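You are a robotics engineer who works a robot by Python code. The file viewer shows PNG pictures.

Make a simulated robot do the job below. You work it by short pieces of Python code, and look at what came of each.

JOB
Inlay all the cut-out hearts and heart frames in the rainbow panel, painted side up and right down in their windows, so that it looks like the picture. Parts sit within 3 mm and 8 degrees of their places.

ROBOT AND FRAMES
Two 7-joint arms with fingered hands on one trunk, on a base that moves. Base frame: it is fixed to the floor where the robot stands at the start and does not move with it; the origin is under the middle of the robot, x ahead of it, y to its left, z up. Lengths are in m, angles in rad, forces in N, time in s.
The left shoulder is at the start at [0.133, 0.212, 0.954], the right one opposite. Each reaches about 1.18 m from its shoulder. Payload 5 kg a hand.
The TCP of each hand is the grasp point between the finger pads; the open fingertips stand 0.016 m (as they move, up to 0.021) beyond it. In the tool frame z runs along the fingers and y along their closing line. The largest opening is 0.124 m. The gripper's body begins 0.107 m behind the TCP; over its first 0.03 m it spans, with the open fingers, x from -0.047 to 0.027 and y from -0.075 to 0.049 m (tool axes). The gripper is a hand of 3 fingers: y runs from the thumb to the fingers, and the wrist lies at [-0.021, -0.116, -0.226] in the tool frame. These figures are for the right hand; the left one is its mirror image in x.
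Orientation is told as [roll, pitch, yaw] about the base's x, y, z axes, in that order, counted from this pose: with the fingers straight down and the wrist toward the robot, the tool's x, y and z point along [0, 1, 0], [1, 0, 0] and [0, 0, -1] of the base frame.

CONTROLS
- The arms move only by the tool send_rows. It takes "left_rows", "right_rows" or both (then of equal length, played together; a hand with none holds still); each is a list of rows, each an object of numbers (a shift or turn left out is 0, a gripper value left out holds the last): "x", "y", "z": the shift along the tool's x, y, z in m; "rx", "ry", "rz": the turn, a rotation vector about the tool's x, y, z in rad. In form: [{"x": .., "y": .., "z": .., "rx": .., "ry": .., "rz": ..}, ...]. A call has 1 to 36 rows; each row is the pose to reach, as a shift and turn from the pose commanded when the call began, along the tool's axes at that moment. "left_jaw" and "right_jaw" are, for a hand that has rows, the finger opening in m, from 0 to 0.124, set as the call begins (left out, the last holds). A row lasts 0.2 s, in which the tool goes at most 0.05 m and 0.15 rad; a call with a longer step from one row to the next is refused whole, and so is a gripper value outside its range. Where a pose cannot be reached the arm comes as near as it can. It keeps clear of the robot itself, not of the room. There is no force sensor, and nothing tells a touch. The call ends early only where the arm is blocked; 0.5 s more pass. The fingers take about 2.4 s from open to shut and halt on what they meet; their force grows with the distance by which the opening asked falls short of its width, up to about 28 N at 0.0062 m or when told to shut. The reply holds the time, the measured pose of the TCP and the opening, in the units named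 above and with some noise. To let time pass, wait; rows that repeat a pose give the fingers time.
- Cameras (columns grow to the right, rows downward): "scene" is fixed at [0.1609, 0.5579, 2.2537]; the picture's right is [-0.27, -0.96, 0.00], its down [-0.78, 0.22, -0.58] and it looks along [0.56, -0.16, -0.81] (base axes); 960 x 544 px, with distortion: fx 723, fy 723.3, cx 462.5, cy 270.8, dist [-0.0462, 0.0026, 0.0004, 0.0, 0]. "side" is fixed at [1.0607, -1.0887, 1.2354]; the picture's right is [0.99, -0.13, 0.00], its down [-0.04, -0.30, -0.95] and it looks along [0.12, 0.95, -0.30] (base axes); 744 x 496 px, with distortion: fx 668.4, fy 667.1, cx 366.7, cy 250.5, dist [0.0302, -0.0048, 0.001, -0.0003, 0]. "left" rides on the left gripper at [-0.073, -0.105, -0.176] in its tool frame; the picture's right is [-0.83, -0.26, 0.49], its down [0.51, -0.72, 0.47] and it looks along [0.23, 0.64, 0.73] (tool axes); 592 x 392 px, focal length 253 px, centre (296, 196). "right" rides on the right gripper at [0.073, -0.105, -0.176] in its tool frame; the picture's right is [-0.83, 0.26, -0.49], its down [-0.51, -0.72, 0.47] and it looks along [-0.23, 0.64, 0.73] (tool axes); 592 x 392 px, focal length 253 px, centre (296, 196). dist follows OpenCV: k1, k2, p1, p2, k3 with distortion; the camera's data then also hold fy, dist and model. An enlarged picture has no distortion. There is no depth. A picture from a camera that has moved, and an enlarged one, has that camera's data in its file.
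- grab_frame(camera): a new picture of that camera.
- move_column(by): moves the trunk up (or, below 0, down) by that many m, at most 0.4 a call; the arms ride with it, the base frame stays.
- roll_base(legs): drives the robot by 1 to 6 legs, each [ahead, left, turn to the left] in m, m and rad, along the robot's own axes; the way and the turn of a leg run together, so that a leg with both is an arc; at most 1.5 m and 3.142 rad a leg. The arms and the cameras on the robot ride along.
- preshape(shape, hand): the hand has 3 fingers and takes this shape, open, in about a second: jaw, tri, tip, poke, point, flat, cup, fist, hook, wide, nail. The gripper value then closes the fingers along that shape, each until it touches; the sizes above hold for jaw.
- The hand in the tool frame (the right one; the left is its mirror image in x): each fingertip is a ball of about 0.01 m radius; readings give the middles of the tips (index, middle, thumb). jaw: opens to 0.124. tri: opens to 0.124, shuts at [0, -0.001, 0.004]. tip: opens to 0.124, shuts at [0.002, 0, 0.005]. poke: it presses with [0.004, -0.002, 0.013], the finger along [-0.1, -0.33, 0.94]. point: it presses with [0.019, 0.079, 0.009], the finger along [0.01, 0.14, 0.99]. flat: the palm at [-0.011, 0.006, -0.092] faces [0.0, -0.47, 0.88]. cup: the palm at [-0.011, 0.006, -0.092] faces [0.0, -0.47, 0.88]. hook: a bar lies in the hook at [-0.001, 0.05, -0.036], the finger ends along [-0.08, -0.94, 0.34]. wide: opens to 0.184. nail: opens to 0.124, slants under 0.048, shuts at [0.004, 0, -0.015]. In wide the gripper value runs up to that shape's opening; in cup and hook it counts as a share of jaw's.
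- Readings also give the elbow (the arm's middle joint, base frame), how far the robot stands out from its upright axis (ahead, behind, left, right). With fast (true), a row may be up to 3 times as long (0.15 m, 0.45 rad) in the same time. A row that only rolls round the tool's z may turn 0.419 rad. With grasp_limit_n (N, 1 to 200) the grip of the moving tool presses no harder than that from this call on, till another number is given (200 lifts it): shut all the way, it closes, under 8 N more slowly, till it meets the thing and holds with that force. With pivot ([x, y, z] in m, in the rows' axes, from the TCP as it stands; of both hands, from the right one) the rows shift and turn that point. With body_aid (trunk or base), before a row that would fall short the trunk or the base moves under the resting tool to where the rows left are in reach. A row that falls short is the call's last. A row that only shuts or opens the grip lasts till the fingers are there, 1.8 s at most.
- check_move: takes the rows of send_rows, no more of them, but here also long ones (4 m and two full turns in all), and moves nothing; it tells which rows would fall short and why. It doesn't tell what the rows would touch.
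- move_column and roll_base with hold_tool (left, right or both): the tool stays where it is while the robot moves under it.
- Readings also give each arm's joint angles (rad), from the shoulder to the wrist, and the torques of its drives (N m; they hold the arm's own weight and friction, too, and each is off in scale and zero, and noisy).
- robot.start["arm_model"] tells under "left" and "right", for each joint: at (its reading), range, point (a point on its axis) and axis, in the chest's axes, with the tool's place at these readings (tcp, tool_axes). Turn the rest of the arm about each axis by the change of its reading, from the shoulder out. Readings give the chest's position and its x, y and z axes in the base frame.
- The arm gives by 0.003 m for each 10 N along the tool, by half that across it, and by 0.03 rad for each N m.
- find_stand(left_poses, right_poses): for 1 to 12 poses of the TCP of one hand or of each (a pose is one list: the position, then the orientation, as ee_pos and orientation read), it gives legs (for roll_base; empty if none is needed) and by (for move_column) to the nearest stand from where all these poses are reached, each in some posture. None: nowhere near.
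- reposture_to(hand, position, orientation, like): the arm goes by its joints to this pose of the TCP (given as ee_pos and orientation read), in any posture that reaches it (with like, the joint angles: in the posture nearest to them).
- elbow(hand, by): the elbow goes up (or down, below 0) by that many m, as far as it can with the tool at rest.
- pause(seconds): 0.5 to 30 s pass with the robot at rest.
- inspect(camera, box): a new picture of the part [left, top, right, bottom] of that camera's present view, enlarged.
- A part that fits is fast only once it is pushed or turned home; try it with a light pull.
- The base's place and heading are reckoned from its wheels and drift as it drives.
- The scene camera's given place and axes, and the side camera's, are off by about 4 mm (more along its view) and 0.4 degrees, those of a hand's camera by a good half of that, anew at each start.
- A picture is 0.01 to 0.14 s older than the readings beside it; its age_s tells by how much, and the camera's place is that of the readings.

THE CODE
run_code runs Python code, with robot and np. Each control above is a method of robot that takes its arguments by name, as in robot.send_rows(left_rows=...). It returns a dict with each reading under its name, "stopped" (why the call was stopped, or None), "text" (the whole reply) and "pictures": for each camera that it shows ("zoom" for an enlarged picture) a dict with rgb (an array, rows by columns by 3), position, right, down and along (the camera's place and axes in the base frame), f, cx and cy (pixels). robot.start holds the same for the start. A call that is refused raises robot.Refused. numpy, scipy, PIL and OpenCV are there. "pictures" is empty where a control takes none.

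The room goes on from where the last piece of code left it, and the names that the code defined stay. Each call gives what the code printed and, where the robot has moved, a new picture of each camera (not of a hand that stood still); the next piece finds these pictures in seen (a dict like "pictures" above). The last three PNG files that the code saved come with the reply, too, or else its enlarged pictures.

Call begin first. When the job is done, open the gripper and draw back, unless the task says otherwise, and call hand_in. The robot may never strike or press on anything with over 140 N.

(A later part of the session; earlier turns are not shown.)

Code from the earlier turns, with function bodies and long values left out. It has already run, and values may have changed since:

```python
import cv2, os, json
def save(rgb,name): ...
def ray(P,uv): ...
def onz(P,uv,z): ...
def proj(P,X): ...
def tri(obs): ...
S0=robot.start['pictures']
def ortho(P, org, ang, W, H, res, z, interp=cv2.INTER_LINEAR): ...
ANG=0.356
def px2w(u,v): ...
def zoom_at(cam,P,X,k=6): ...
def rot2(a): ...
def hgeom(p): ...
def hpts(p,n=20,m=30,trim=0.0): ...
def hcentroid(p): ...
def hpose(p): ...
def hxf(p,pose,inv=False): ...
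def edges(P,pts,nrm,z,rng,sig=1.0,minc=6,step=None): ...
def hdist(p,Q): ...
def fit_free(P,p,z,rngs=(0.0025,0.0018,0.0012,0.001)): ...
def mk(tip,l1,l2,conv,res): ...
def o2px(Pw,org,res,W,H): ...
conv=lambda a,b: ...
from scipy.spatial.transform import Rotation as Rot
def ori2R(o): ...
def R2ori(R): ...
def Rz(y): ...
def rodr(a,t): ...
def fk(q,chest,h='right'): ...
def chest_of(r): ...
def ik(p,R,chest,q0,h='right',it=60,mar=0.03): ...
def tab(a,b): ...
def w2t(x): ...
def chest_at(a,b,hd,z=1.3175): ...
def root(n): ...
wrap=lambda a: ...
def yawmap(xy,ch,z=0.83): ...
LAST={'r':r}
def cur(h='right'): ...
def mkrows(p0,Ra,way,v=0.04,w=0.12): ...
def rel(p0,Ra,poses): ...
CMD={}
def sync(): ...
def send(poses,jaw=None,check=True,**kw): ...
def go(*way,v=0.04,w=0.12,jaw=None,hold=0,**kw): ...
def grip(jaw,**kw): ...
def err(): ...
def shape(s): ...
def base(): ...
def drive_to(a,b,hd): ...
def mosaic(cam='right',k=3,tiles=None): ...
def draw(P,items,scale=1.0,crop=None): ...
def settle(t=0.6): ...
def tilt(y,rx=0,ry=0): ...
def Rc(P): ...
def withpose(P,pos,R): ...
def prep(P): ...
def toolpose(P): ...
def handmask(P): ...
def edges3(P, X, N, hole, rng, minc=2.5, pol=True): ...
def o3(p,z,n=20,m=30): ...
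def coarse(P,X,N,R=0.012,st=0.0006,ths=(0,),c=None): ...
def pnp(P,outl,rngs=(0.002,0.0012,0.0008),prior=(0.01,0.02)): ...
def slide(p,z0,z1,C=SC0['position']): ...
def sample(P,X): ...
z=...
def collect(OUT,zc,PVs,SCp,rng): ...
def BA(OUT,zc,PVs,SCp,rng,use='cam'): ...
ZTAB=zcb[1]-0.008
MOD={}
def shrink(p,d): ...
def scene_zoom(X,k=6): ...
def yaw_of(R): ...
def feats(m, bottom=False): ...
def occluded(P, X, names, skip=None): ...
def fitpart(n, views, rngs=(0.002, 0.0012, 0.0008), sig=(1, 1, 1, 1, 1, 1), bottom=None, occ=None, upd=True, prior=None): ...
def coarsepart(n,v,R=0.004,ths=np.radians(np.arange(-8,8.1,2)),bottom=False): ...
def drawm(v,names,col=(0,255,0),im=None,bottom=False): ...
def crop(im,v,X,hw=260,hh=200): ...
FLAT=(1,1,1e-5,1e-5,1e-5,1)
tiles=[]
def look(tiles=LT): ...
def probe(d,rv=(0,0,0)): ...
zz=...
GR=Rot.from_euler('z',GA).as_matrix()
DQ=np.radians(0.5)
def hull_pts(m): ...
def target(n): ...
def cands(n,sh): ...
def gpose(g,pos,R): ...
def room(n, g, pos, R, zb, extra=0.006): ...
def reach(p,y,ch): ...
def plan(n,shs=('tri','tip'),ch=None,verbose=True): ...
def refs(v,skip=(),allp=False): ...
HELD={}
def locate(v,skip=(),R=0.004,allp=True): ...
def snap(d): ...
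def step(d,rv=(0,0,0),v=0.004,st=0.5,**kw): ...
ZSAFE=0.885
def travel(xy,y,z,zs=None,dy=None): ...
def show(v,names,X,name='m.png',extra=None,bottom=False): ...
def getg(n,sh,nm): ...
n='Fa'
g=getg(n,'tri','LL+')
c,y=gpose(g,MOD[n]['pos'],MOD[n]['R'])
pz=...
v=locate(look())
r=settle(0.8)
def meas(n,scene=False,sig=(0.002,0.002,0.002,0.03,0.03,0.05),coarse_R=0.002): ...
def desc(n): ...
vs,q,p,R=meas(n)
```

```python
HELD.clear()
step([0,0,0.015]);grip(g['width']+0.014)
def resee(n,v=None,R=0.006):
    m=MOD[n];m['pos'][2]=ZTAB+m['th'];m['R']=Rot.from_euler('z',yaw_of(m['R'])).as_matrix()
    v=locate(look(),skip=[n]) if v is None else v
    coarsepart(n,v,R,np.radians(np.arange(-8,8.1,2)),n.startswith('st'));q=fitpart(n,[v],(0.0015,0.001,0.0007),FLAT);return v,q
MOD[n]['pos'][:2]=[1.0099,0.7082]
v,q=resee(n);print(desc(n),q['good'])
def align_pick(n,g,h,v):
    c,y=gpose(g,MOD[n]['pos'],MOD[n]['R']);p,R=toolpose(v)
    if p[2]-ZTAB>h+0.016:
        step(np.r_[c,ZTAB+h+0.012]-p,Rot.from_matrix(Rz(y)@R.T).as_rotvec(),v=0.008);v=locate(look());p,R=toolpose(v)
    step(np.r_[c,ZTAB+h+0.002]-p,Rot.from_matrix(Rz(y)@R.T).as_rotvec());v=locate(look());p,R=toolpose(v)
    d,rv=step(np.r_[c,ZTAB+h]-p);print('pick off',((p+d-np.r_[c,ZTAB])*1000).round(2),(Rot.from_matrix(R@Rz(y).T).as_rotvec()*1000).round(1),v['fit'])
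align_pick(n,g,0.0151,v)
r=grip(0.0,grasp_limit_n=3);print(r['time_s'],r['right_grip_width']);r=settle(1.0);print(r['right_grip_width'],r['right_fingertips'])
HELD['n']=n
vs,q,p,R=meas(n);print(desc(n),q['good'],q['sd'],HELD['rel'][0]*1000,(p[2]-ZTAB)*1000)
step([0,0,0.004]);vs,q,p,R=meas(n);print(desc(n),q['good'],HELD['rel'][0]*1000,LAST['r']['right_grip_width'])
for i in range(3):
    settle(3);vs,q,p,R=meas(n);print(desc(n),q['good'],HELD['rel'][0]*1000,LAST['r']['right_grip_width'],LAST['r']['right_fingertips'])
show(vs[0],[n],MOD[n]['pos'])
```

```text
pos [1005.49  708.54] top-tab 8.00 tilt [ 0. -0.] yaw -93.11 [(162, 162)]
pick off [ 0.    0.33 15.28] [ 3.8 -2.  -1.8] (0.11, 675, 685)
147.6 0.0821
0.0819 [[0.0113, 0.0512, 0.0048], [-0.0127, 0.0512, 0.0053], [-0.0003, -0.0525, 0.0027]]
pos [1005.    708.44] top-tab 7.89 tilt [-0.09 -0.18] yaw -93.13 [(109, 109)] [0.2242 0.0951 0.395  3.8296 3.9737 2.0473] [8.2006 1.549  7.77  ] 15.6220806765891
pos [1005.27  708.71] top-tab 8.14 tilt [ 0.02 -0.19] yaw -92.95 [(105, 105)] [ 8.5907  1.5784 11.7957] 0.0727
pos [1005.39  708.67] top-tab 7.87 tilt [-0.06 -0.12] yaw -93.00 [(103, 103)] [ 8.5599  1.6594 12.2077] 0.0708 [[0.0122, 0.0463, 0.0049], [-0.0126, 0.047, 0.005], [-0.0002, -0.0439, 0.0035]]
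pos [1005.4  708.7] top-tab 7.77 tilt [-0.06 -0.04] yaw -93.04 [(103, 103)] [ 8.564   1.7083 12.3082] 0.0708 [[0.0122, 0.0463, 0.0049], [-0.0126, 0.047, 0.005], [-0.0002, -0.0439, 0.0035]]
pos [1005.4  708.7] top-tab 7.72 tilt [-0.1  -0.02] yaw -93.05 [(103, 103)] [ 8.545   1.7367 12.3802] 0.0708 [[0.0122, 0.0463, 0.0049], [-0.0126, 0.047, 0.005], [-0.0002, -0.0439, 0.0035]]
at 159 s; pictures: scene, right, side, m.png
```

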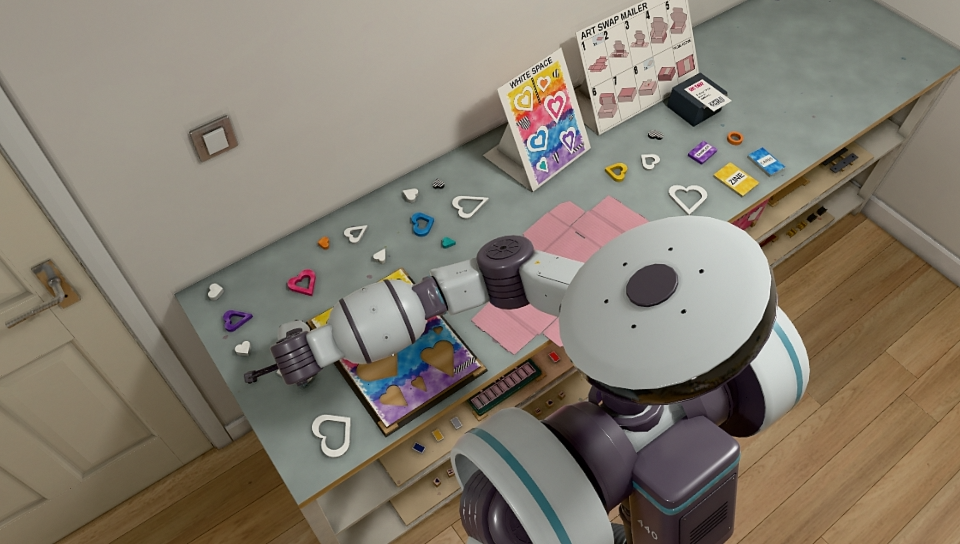

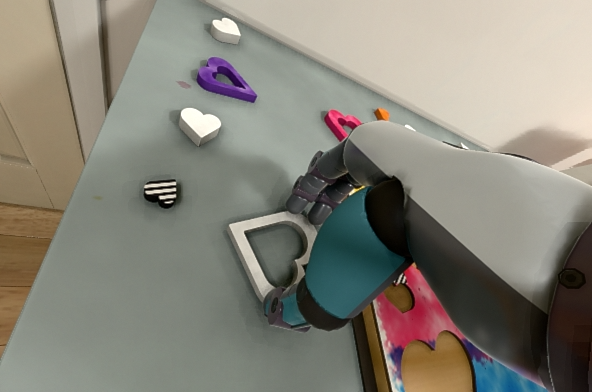

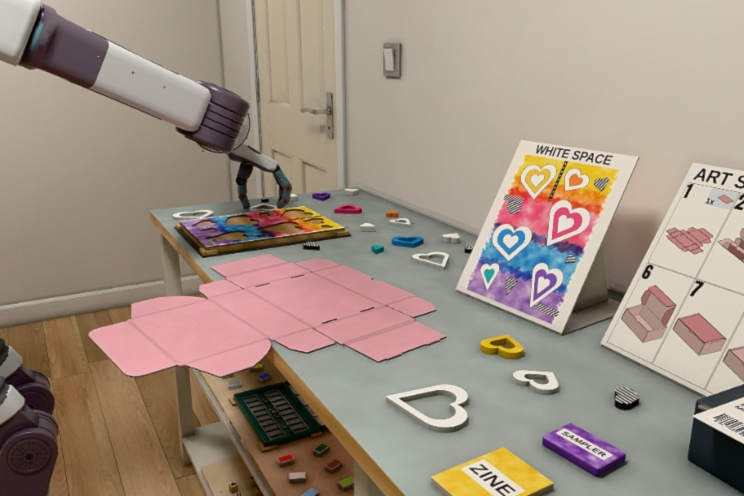

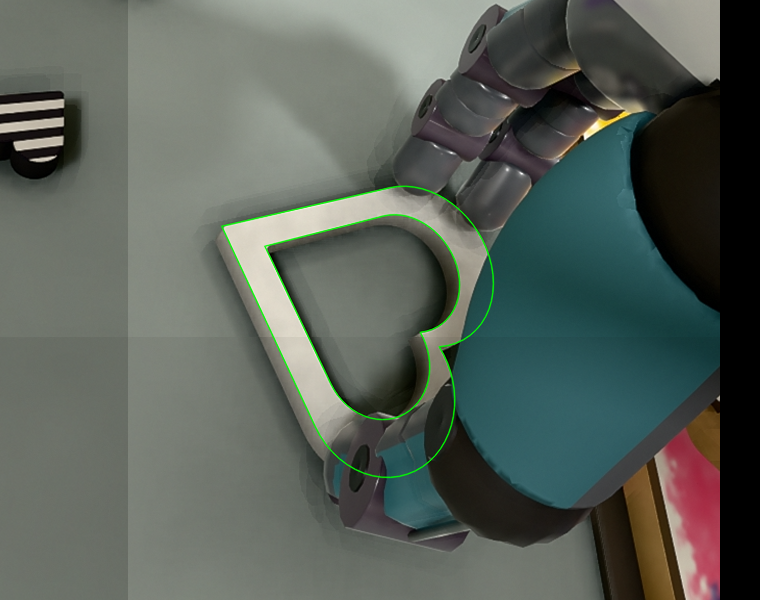

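```python
HELD.clear()
grip(0.10);step([0,0,0.015]);v,q=resee(n);print(desc(n),q['good'])
travel(tab(0.0,0.85),0.0,0.95,zs=0.95)
shape('nail');tiles=[]
for wd in (0.045,0.03,0.02,0.009):
    r=grip(wd);r=settle(1.0);print(wd,r['right_grip_width'],r['right_fingertips'])
    zz=zoom_at('side',S0['side'],CMD['p']+[0,0,0.02],6); im=zz['rgb'].copy()
    c_=proj(zz,np.array(r['right_ee_pos']))[0]; cv2.circle(im,(int(c_[0]),int(c_[1])),3,(255,0,0),-1)
    tiles.append(np.clip(255*(im/255.)**0.6,0,255).astype(np.uint8))
print(np.linalg.norm(CMD['p']-S0['side']['position'])/zz['f']*1000,'mm/px')
save(np.vstack([np.hstack(tiles[:2]),np.hstack(tiles[2:])]),'shapes.png')
z=robot.inspect(camera='right',box=[250,200,350,300])['pictures']['zoom'];save(np.clip(255*(z['rgb']/255.)**0.6,0,255).astype(np.uint8),'m.png')
```

```text
pos [1005.19  708.67] top-tab 8.00 tilt [ 0. -0.] yaw -93.07 [(151, 151)]
Traceback (most recent call last):
  File "code29", line 4, in <module>
    travel(tab(0.0,0.85),0.0,0.95,zs=0.95)
    ~~~~~~^^^^^^^^^^^^^^^^^^^^^^^^^^^^^^^^
  File "code25", line 36, in travel
    r=send(way);settle(0.6);return r
  File "code13", line 11, in send
    if 'every row is in reach' not in c['text']: raise RuntimeError(c['text'])
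                                                 ^^^^^^^^^^^^^^^^^^^^^^^^^^^^^
RuntimeError: right hand would fall short: row 25, 26, 27, 28, 29, 30 (row 25: joint 4 at its end (1 is at the shoulder); short by 0.021 m and 0.0 rad; the last pose is in reach with the trunk moved by 0.05 m; with body_aid the robot looks for a place from which the rows are in reach)
right fingertips at the last pose, as now bent (base frame): [[1.048, -0.033, 0.945], [1.048, -0.057, 0.945], [0.928, -0.045, 0.946]]
at 161 s; pictures: scene, right, side, 660_zoom.png, 661_zoom.png, 662_zoom.png
```

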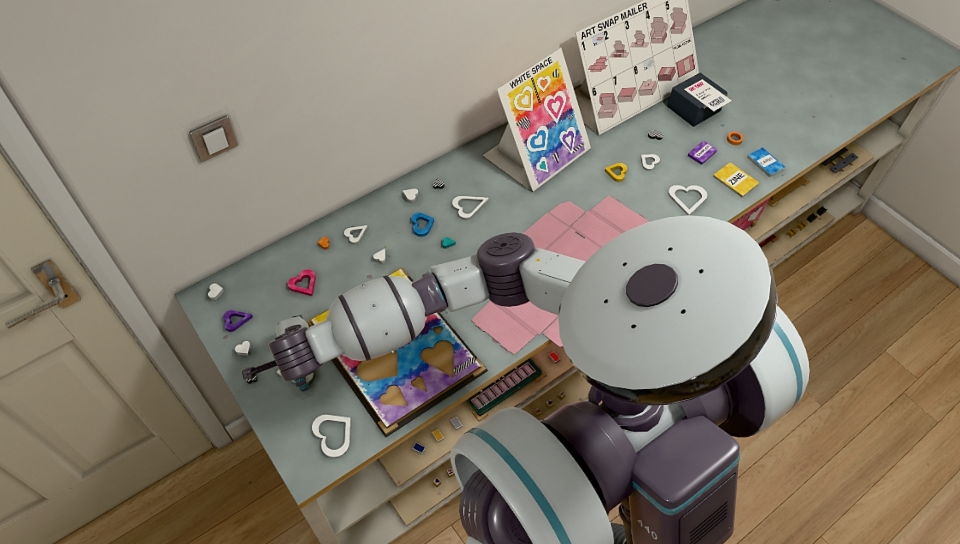

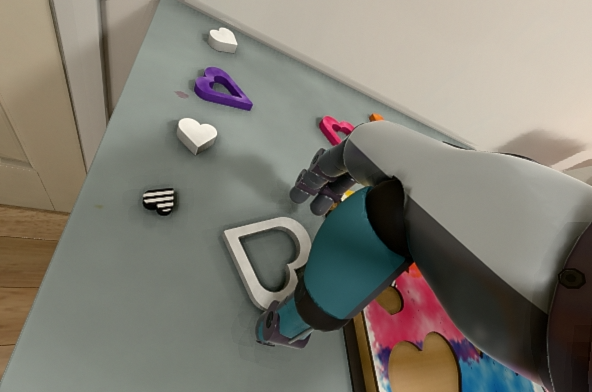

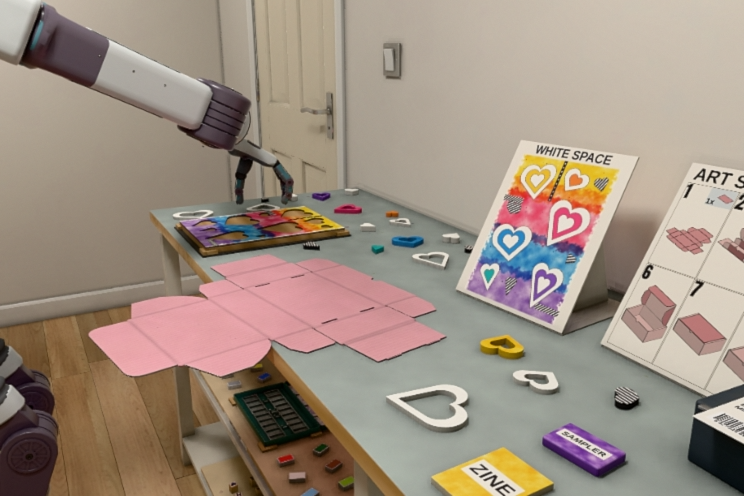

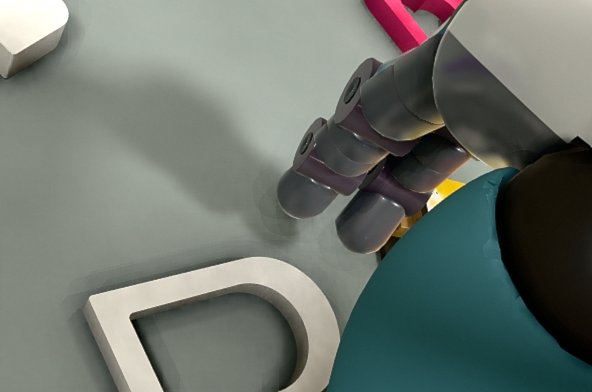

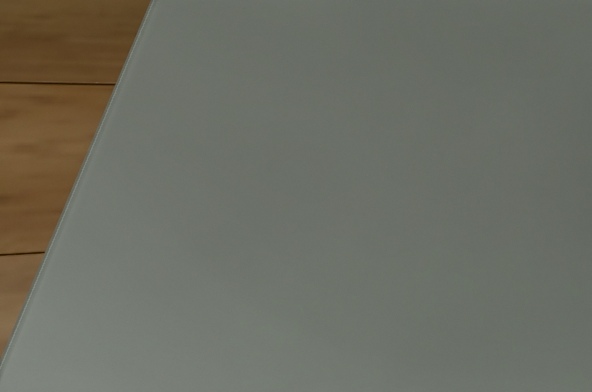

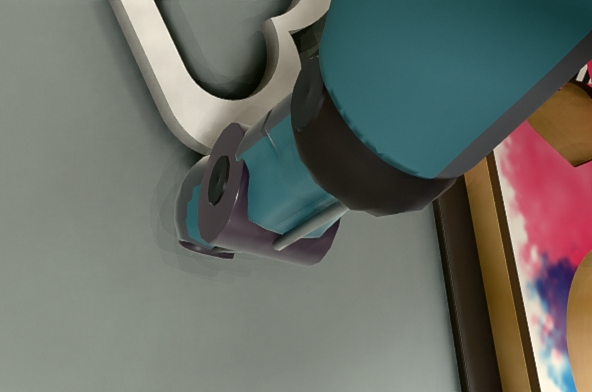

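```python
r=travel(tab(0.17,1.15),-0.23,0.95,zs=0.95);print(r['right_elbow'],r['right_joint angles'])
shape('nail');tiles=[]
for wd in (0.045,0.03,0.02,0.009):
    r=grip(wd);r=settle(1.0);print(wd,r['right_grip_width'],r['right_fingertips'])
    zz=zoom_at('side',S0['side'],CMD['p']+[0,0,0.02],6); im=zz['rgb'].copy()
    c_=proj(zz,np.array(r['right_ee_pos']))[0]; cv2.circle(im,(int(c_[0]),int(c_[1])),3,(255,0,0),-1)
    tiles.append(np.clip(255*(im/255.)**0.6,0,255).astype(np.uint8))
print(np.linalg.norm(CMD['p']-S0['side']['position'])/zz['f']*1000,'mm/px')
save(np.vstack([np.hstack(tiles[:2]),np.hstack(tiles[2:])]),'shapes.png')
z=robot.inspect(camera='right',box=[250,200,350,300])['pictures']['zoom'];save(np.clip(255*(z['rgb']/255.)**0.6,0,255).astype(np.uint8),'m.png')
```

```text
[0.743, -0.4267, 1.3102] [1.459, 1.611, -1.419, 1.745, 0.976, -0.836, 1.009]
0.045 0.0444 [[0.0032, 0.032, -0.0152], [-0.0135, -0.0044, -0.0567], [0.0031, -0.0329, -0.0168]]
0.03 0.0304 [[0.0048, 0.0247, -0.0154], [-0.0135, -0.0044, -0.0567], [0.003, -0.0262, -0.0161]]
0.02 0.0205 [[0.0048, 0.0194, -0.015], [-0.0123, -0.0041, -0.0572], [0.003, -0.0204, -0.0166]]
0.009 0.0094 [[0.0054, 0.0142, -0.0141], [-0.0128, -0.0039, -0.0568], [0.0037, -0.015, -0.0165]]
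0.22204593898704889 mm/px
at 182 s; pictures: scene, right, side, shapes.png, m.png
```

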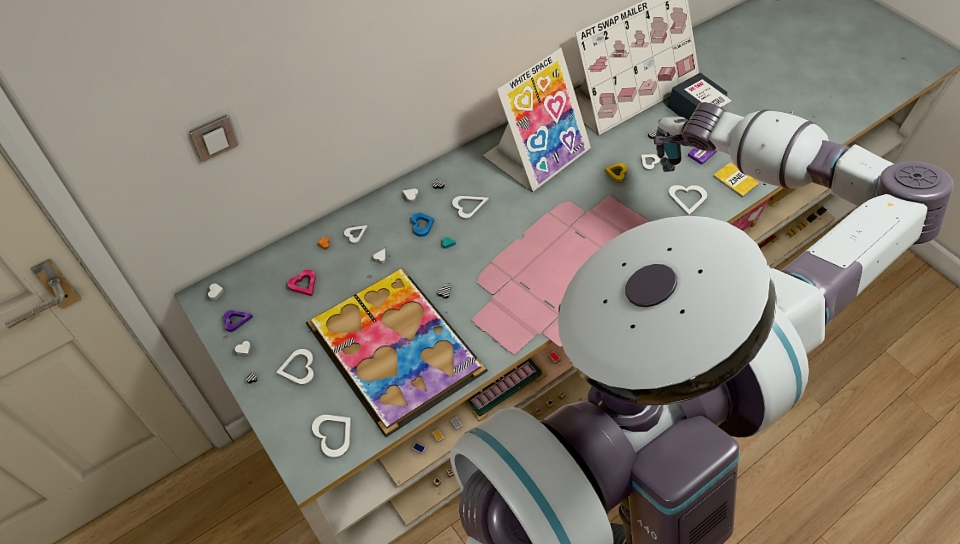

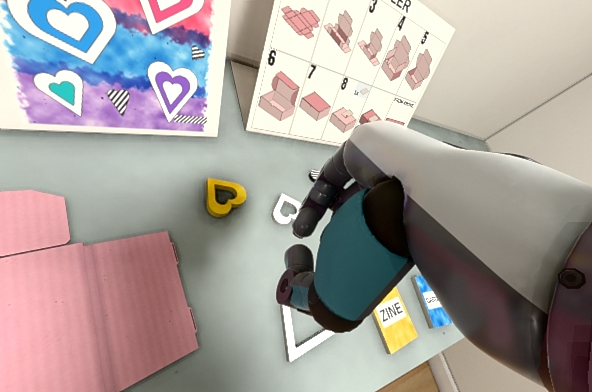

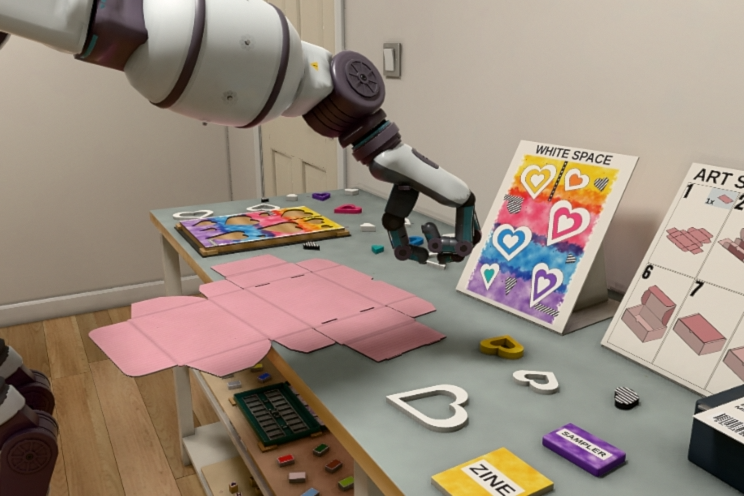

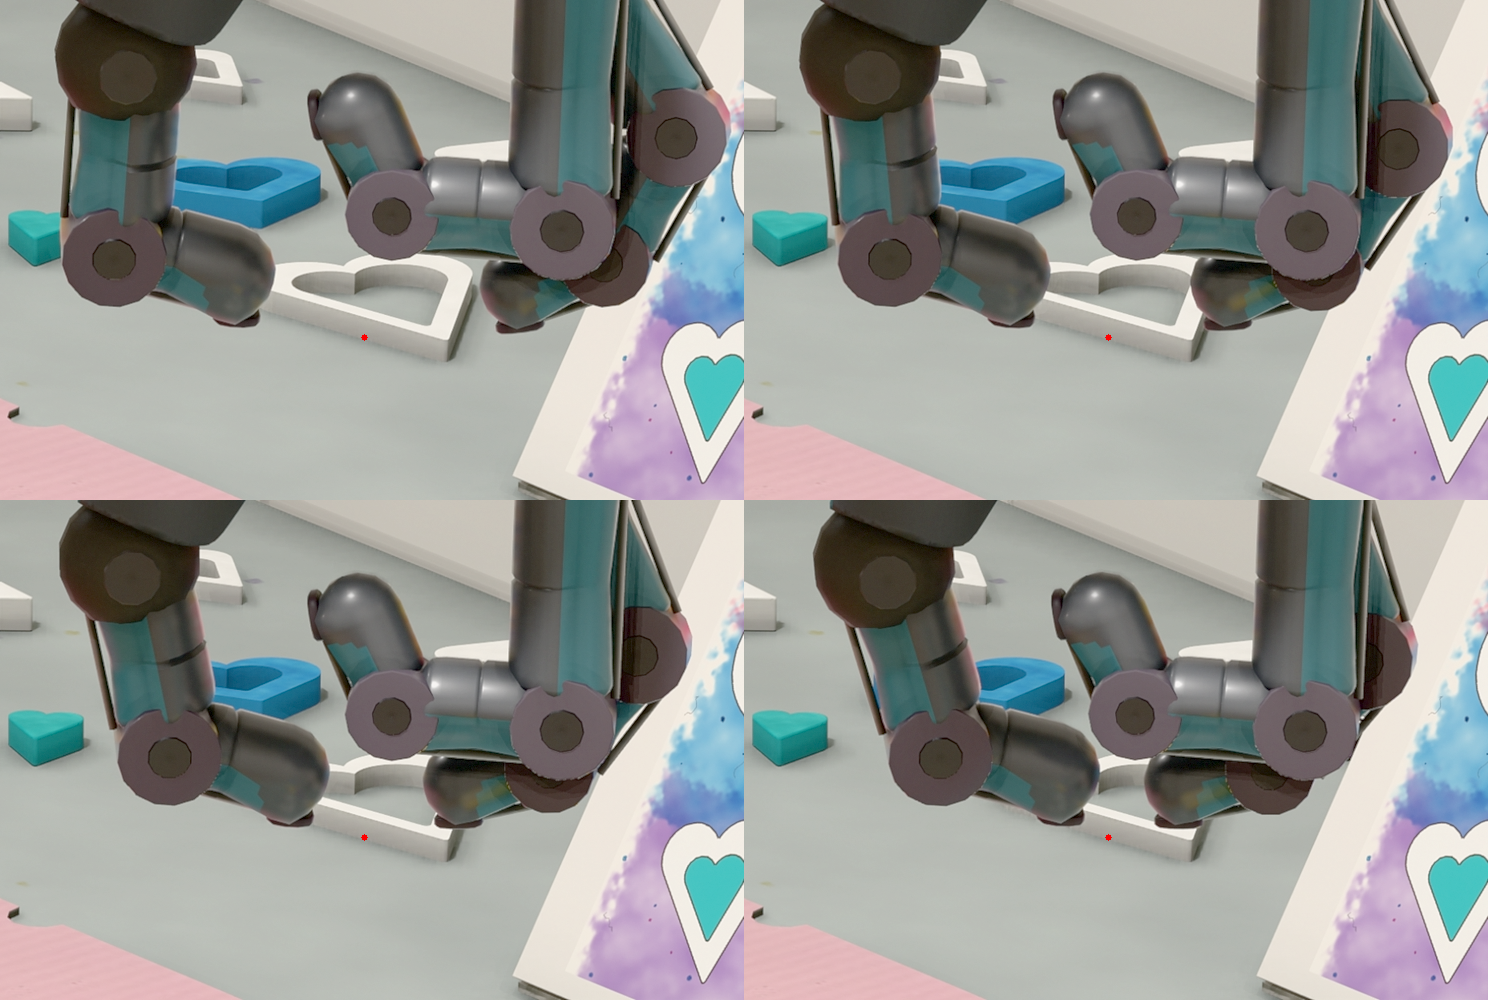

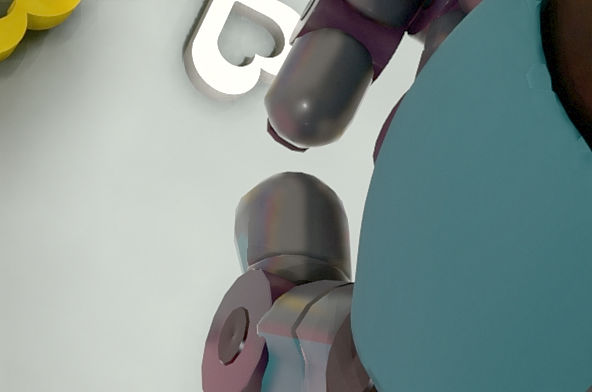

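```python
NX=0.004
def bandc(n):
    m=MOD[n];out=[]
    go_=hgeom(m['outer']);gi=hgeom(m['hole']);U=lambda a:np.array([np.cos(a),np.sin(a)])
    for s,(ao,ci,ri) in {'1':(go_[3],gi[1],gi[2]),'2':(go_[8],gi[5],gi[6])}.items():
        nn=U(ao);do=go_[0]@nn;di=gi[0]@nn;tt=np.array([-nn[1],nn[0]])
        if (ci-gi[0])@tt<0: tt=-tt
        # along the side: foot of the centroid, kept on the straight part of the hole
        u=min(0.0,ci@tt-0.001);c=nn*(do+di)/2+tt*u
        for nm,d in (('f',nn),('t',-nn)):
            out.append(dict(name='B'+s+nm,sh='nail',c=c,ang=np.arctan2(d[1],d[0]),half=(do-di)/2+0.0102,fx=[0.0],width=do-di,com=u))
    return out
_c0=cands
def cands(n,sh):
    if sh!='nail': return _c0(n,sh)
    o=[dict(g,sh='nail') for g in _c0(n,'tip') if g['width']<0.044]
    return o+(bandc(n) if MOD[n]['hole'] is not None else [])
def gpose(g,pos,R):
    y=yaw_of(R);c=pos[:2]+rot2(y)@g['c'];yy=y+g['ang']
    if g['sh']=='nail': c=c-NX*np.array([-np.sin(yy),np.cos(yy)])+0.0003*np.array([np.cos(yy),np.sin(yy)])
    return c,yy
n='Fd';plan(n,('nail',));g=getg(n,'nail','B1t');c,y=gpose(g,MOD[n]['pos'],MOD[n]['R'])
grip(g['width']+0.010)
travel(c,y,ZTAB+0.025)
v=locate(look());p,R=toolpose(v);print(v['fit'],(p-CMD['p'])*1000,Rot.from_matrix(R@CMD['R'].T).as_rotvec()*1000,LAST['r']['right_fingertips'])
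step(np.r_[c,ZTAB+0.008]-p,Rot.from_matrix(Rz(y)@R.T).as_rotvec())
v=locate(look());p,R=toolpose(v);print(((p-np.r_[c,ZTAB])*1000).round(2),v['fit'])
show(v,[n],np.r_[c,ZTAB])
z=zoom_at('side',S0['side'],np.r_[c,ZTAB+0.01],6);save(z['rgb'],'s.png')
```

```text
Fd nail B1f w 9 com 0 yaw -171 -> -144 room 50 None / 50 None q6 -1.76 -1.9 q4 1.02
Fd nail B1t w 9 com 0 yaw 9 -> 36 room 50 None / 50 None q6 -0.49 -0.99 q4 1.3
Fd nail B2f w 10 com 0 yaw 84 -> 111 room 50 None / 50 None q6 -1.52 -1.08 q4 0.71
Fd nail B2t w 10 com 0 yaw -96 -> -69 room 50 None / 50 None q6 -1.37 -1.89 q4 1.56
(0.11, 347, 350) [0.79   5.0234 0.8021] [-0.7422 -1.5865  0.1797] [[0.0042, 0.0196, -0.0142], [-0.0128, -0.0039, -0.0568], [0.0031, -0.0199, -0.0172]]
[-0.41  0.71  8.07] (0.1, 316, 317)
at 188 s; pictures: scene, right, side, m.png, s.png
```

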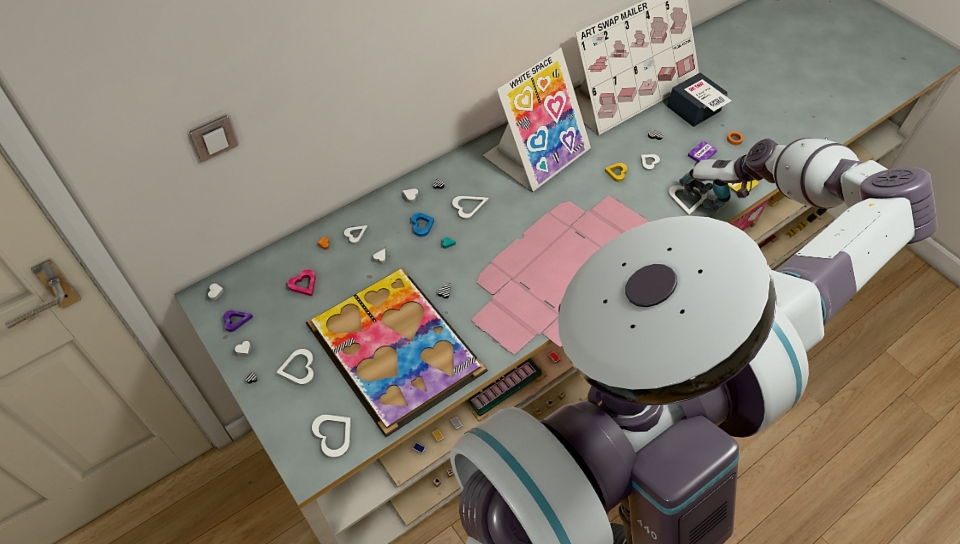

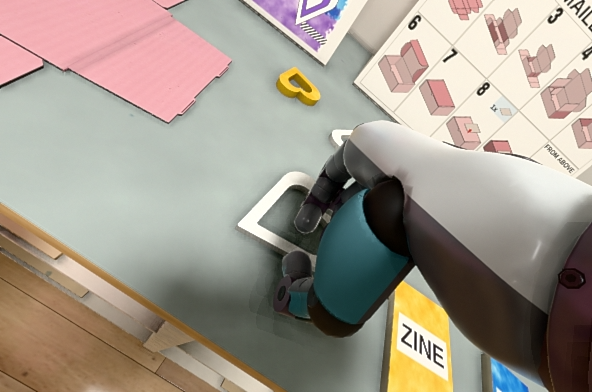

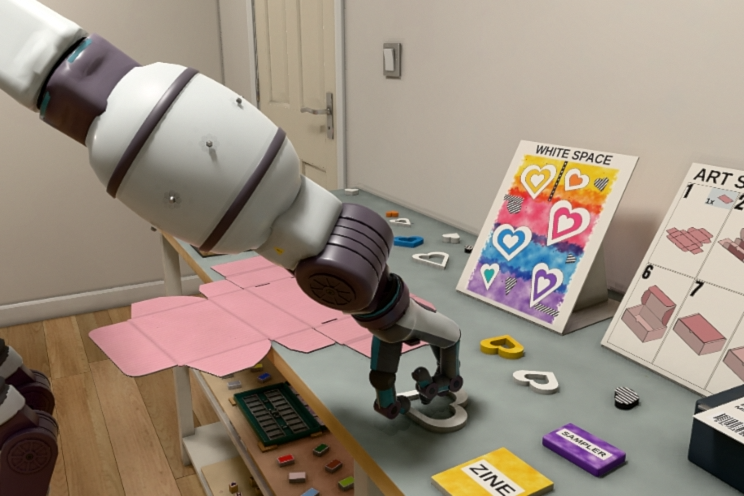

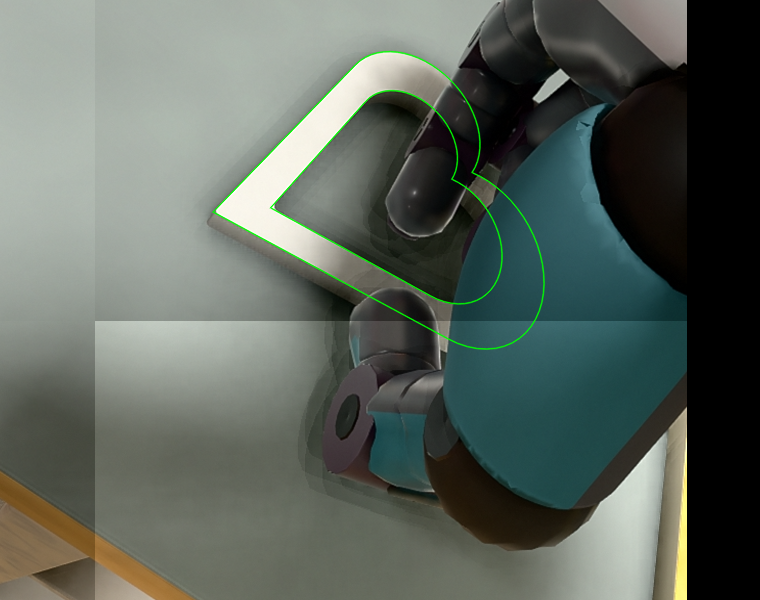

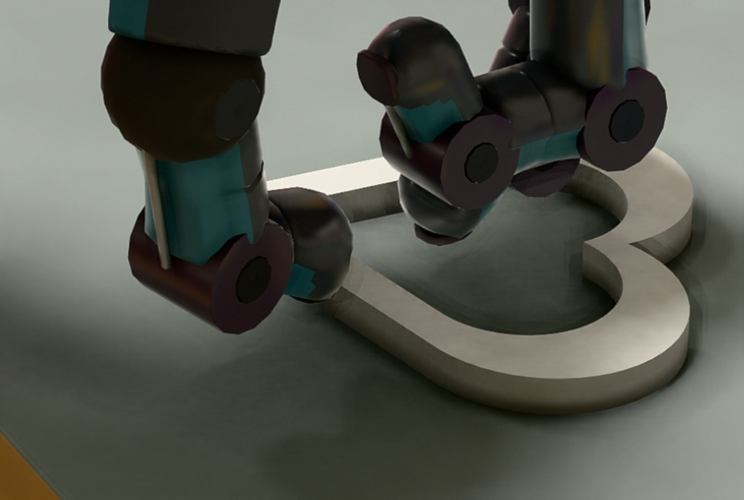

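```python
step([0,0,-0.009])
pz=None
for i in range(9):
    v=locate(look());p,R=toolpose(v);print('cmd %.1f'%((CMD['p'][2]-ZTAB)*1000),((p-np.r_[c,ZTAB])*1000).round(2),(Rot.from_matrix(Rz(y).T@R).as_rotvec()*1000).round(1),v['fit'])
    if i and pz-p[2]<0.0005: break
    pz=p[2]
    if i<8: step([0,0,-0.001])
z=zoom_at('side',S0['side'],np.r_[c,ZTAB+0.01],6);save(z['rgb'],'s.png')
step([0,0,0.005])
v=locate(look());p,R=toolpose(v);print(((p-np.r_[c,ZTAB])*1000).round(2),LAST['r']['right_fingertips'])
```

```text
cmd -2.0 [ 0.21  0.07 -0.78] [-0.4 -4.   0.9] (0.11, 324, 327)
cmd -3.0 [ 0.2   0.12 -1.78] [-0.3 -2.6  0.4] (0.1, 320, 324)
cmd -4.0 [ 0.25 -0.19 -2.55] [ 0.5 -6.9  2.4] (0.12, 266, 269)
cmd -5.0 [ 0.23  0.14 -3.75] [-0.2 -2.2  0.2] (0.1, 320, 325)
cmd -6.0 [-6.13 -1.51 -5.9 ] [0.7 6.2 0. ] (0.2, 146, 191)
cmd -7.0 [-5.97 -1.37 -6.59] [-0.1  9.1  0.1] (0.19, 142, 191)
cmd -8.0 [-5.77 -1.49 -6.66] [-2.   3.9  1.1] (0.17, 150, 189)
[ 0.29 -0.03 -2.05] [[0.0048, 0.0192, -0.0156], [-0.0128, -0.0039, -0.0568], [0.0031, -0.0199, -0.0172]]
at 196 s; pictures: scene, right, side, s.png
```

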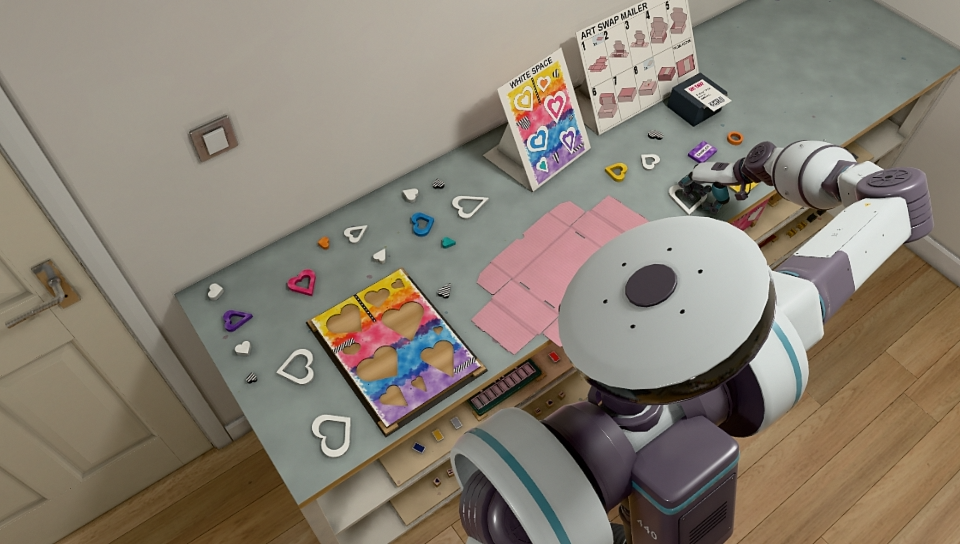

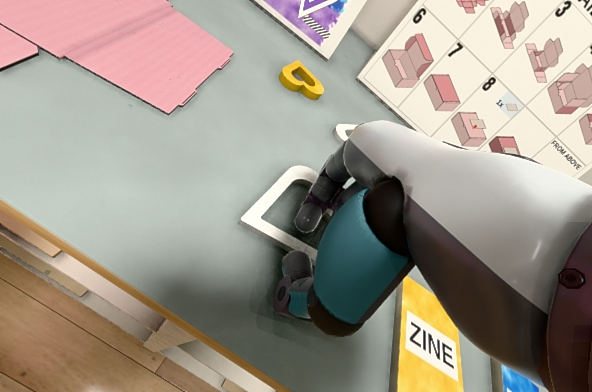

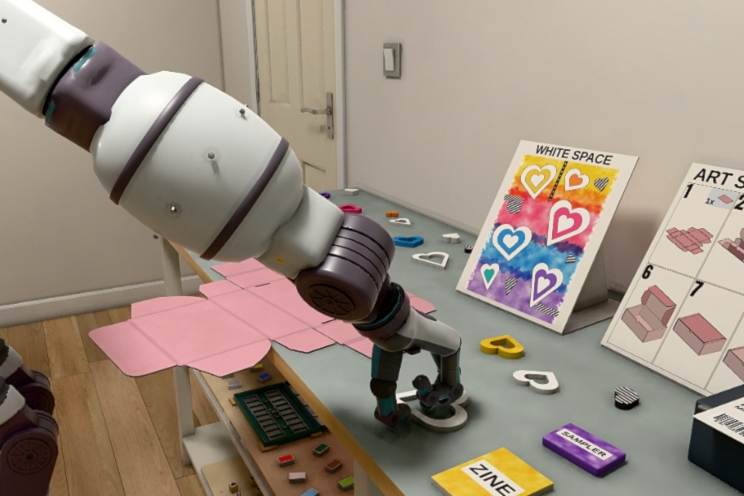

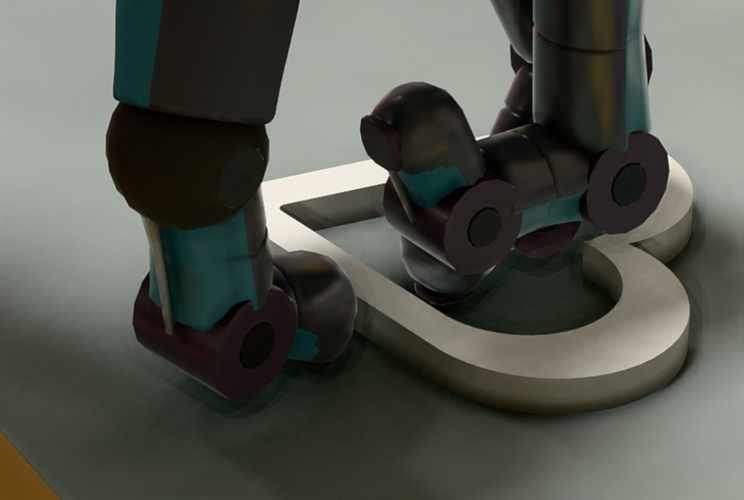

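```python
OFF={'d':np.zeros(3)}
def locate(v,skip=(),R=0.003,allp=True):
    best=None
    for d0,RR in ((OFF['d'],R),(OFF['d']*[0,0,1],0.009)):
        v0=withpose(v,v['position']+d0,Rc(v))
        o=refs(v0,skip,allp);X=np.vstack([a[0] for a in o]);N=np.vstack([a[1] for a in o]);st=max(1,len(X)//250);X,N=X[::st],N[::st]
        b=coarse(v0,X,N,RR,0.0005);v1=withpose(v0,v0['position']-b[1],Rc(v))
        q,x,md,ng,n=pnp(v1,o,(0.0015,0.001,0.0007),prior=(0.002,0.003));tot=sum(len(a[0]) for a in o);q['fit']=(round(float(md),2),int(ng),n,tot)
        if best is None or ng>best['fit'][1]: best=q
        if ng>0.7*tot: break
    if best['fit'][1]>0.5*best['fit'][3]: OFF['d']=toolpose(best)[0]-v['rep'][0]
    else: print('POOR LOCATE',best['fit'])
    return best
v=locate(look());print(v['fit'],OFF)
r=grip(0.0,grasp_limit_n=5);r=settle(1.0);print(r['right_grip_width'],r['right_fingertips'])
HELD.clear();HELD['n']=n
print(desc(n))
vs,q,p,R=meas(n);print(desc(n),q['good'],q['sd'],HELD['rel'][0]*1000,(p[2]-ZTAB)*1000,vs[0]['fit'])
step([0,0,0.005]);vs,q,p,R=meas(n);print(desc(n),q['good'],HELD['rel'][0]*1000,LAST['r']['right_grip_width'],vs[0]['fit'])
for i in range(2):
    settle(3);vs,q,p,R=meas(n);print(desc(n),q['good'],HELD['rel'][0]*1000,LAST['r']['right_grip_width'],LAST['r']['right_fingertips'])
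show(vs[0],[n],MOD[n]['pos'])
z=zoom_at('side',S0['side'],np.r_[c,ZTAB+0.01],6);save(z['rgb'],'s.png')
```

```text
(0.11, 325, 330, 370) {'d': array([0.0007, 0.0049, 0.0007])}
0.0034 [[0.0064, 0.0111, -0.0143], [-0.0128, -0.0033, -0.0687], [0.0031, -0.0124, -0.0158]]
pos [1236.74 -362.98] top-tab 8.00 tilt [ 0. -0.] yaw -20.43
pos [1236.35 -361.68] top-tab 7.20 tilt [-0.11 -0.03] yaw -18.14 [(92, 92)] [0.509  0.1525 0.7004 6.2333 4.805  1.3004] [ 5.5444 32.0979 -9.7608] -2.625225535026199 (0.11, 228, 229, 234)
pos [1235.46 -360.54] top-tab 10.10 tilt [0.13 2.68] yaw -15.21 [(96, 96)] [ 7.0289 32.0793 -8.4046] 0.0031 (0.11, 229, 230, 238)
pos [1236.53 -361.94] top-tab 10.72 tilt [-0.23  2.17] yaw -18.88 [(92, 92)] [ 5.3079 32.3565 -8.8666] 0.0032 [[0.0064, 0.0111, -0.0143], [-0.0129, -0.0034, -0.0695], [0.0033, -0.0134, -0.016]]
pos [1236.63 -361.83] top-tab 10.45 tilt [-0.33  2.18] yaw -18.91 [(92, 92)] [ 5.2749 32.4961 -8.6897] 0.0032 [[0.0064, 0.0111, -0.0143], [-0.0129, -0.0034, -0.0695], [0.0033, -0.0134, -0.016]]
at 206 s; pictures: scene, right, side, m.png, s.png
```

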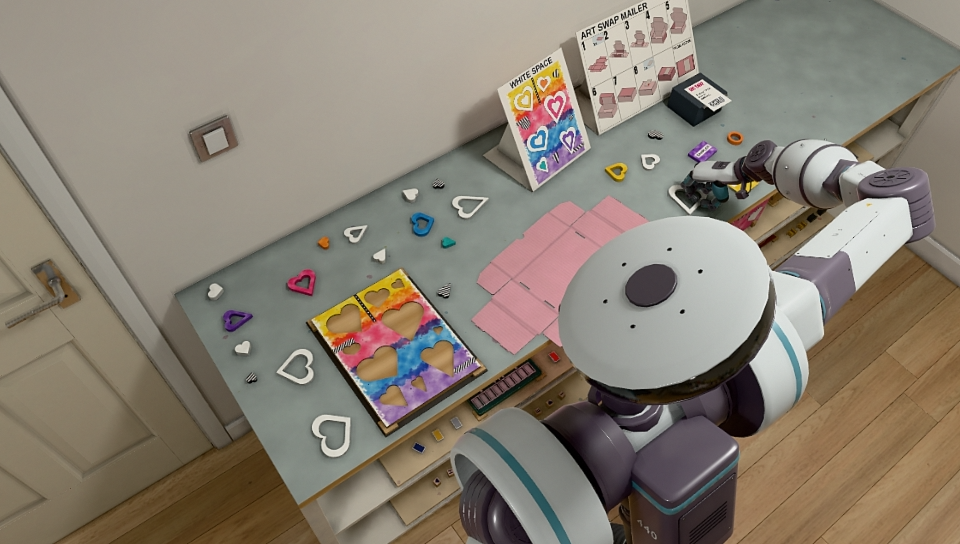

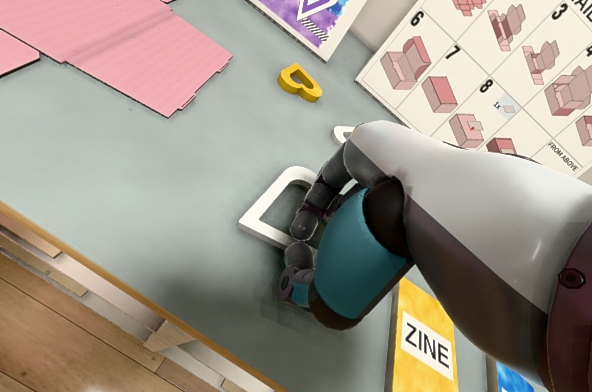

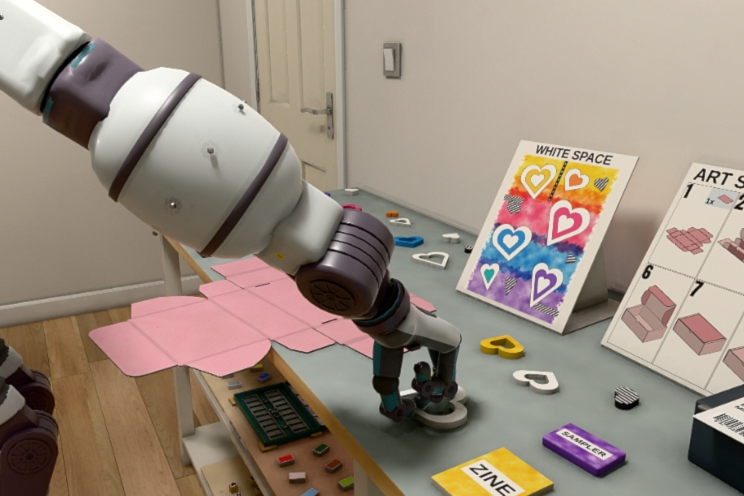

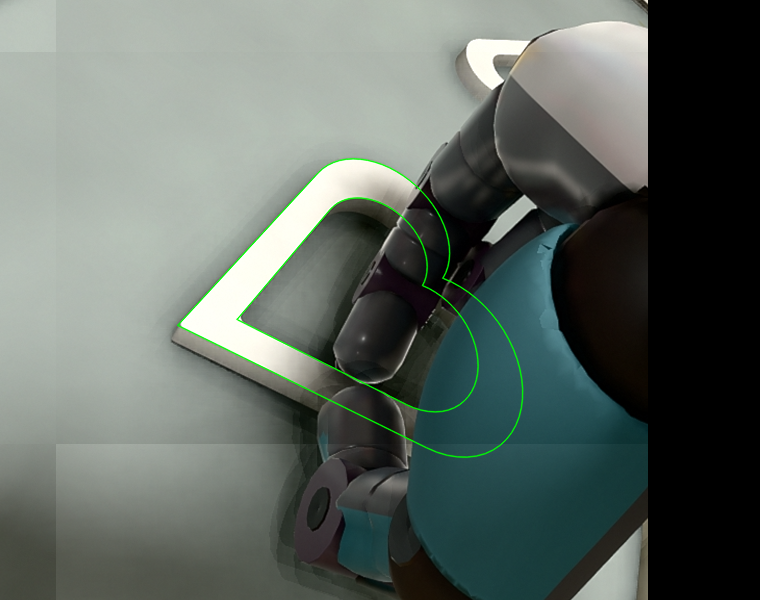

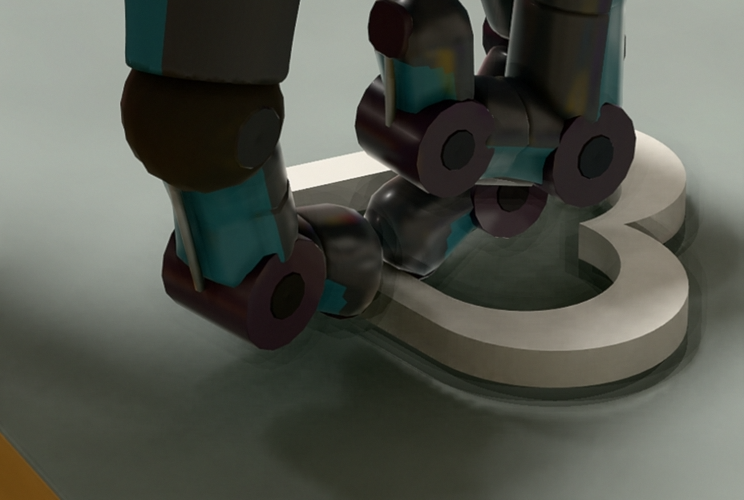

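```python
def rel_desc():
    Rr=HELD['rel'][1];return 'rel %s tilt(tool) %s yaw %.2f'%((HELD['rel'][0]*1000).round(2),np.degrees(Rr[:2,2]).round(2),np.degrees(np.arctan2(Rr[1,0],Rr[0,0])))
for dz in (0.004,0.008,0,0):
    if dz: step([0,0,dz])
    else: settle(4)
    vs,q,p,R=meas(n,scene=True,sig=(0.003,0.003,0.003,0.08,0.08,0.08));print(desc(n),q['good'],rel_desc(),LAST['r']['right_grip_width'])
show(vs[0],[n],MOD[n]['pos'],extra=vs[1])
z=zoom_at('side',S0['side'],np.r_[c,ZTAB+0.01],6);save(z['rgb'],'s.png')
```

```text
pos [1236.07 -362.2 ] top-tab 15.74 tilt [-0.15  2.3 ] yaw -18.88 [(91, 92), (141, 170)] rel [ 5.4  32.01 -9.28] tilt(tool) [2.   1.06] yaw 138.54 0.0032
pos [1235.84 -362.09] top-tab 23.66 tilt [-0.02  2.31] yaw -19.02 [(92, 92), (129, 169)] rel [ 5.48 31.61 -9.82] tilt(tool) [2.03 1.18] yaw 138.61 0.0032
pos [1235.93 -362.14] top-tab 23.42 tilt [-0.    2.17] yaw -19.04 [(88, 92), (131, 168)] rel [ 5.49 31.55 -9.82] tilt(tool) [1.89 1.17] yaw 138.65 0.0032
pos [1235.73 -362.52] top-tab 24.28 tilt [-2.15 -0.58] yaw -19.54 [(71, 91), (121, 165)] rel [  5.28  31.14 -10.64] tilt(tool) [ 0.55 -2.09] yaw 139.16 0.0031
at 216 s; pictures: scene, right, side, m.png, s.png
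```

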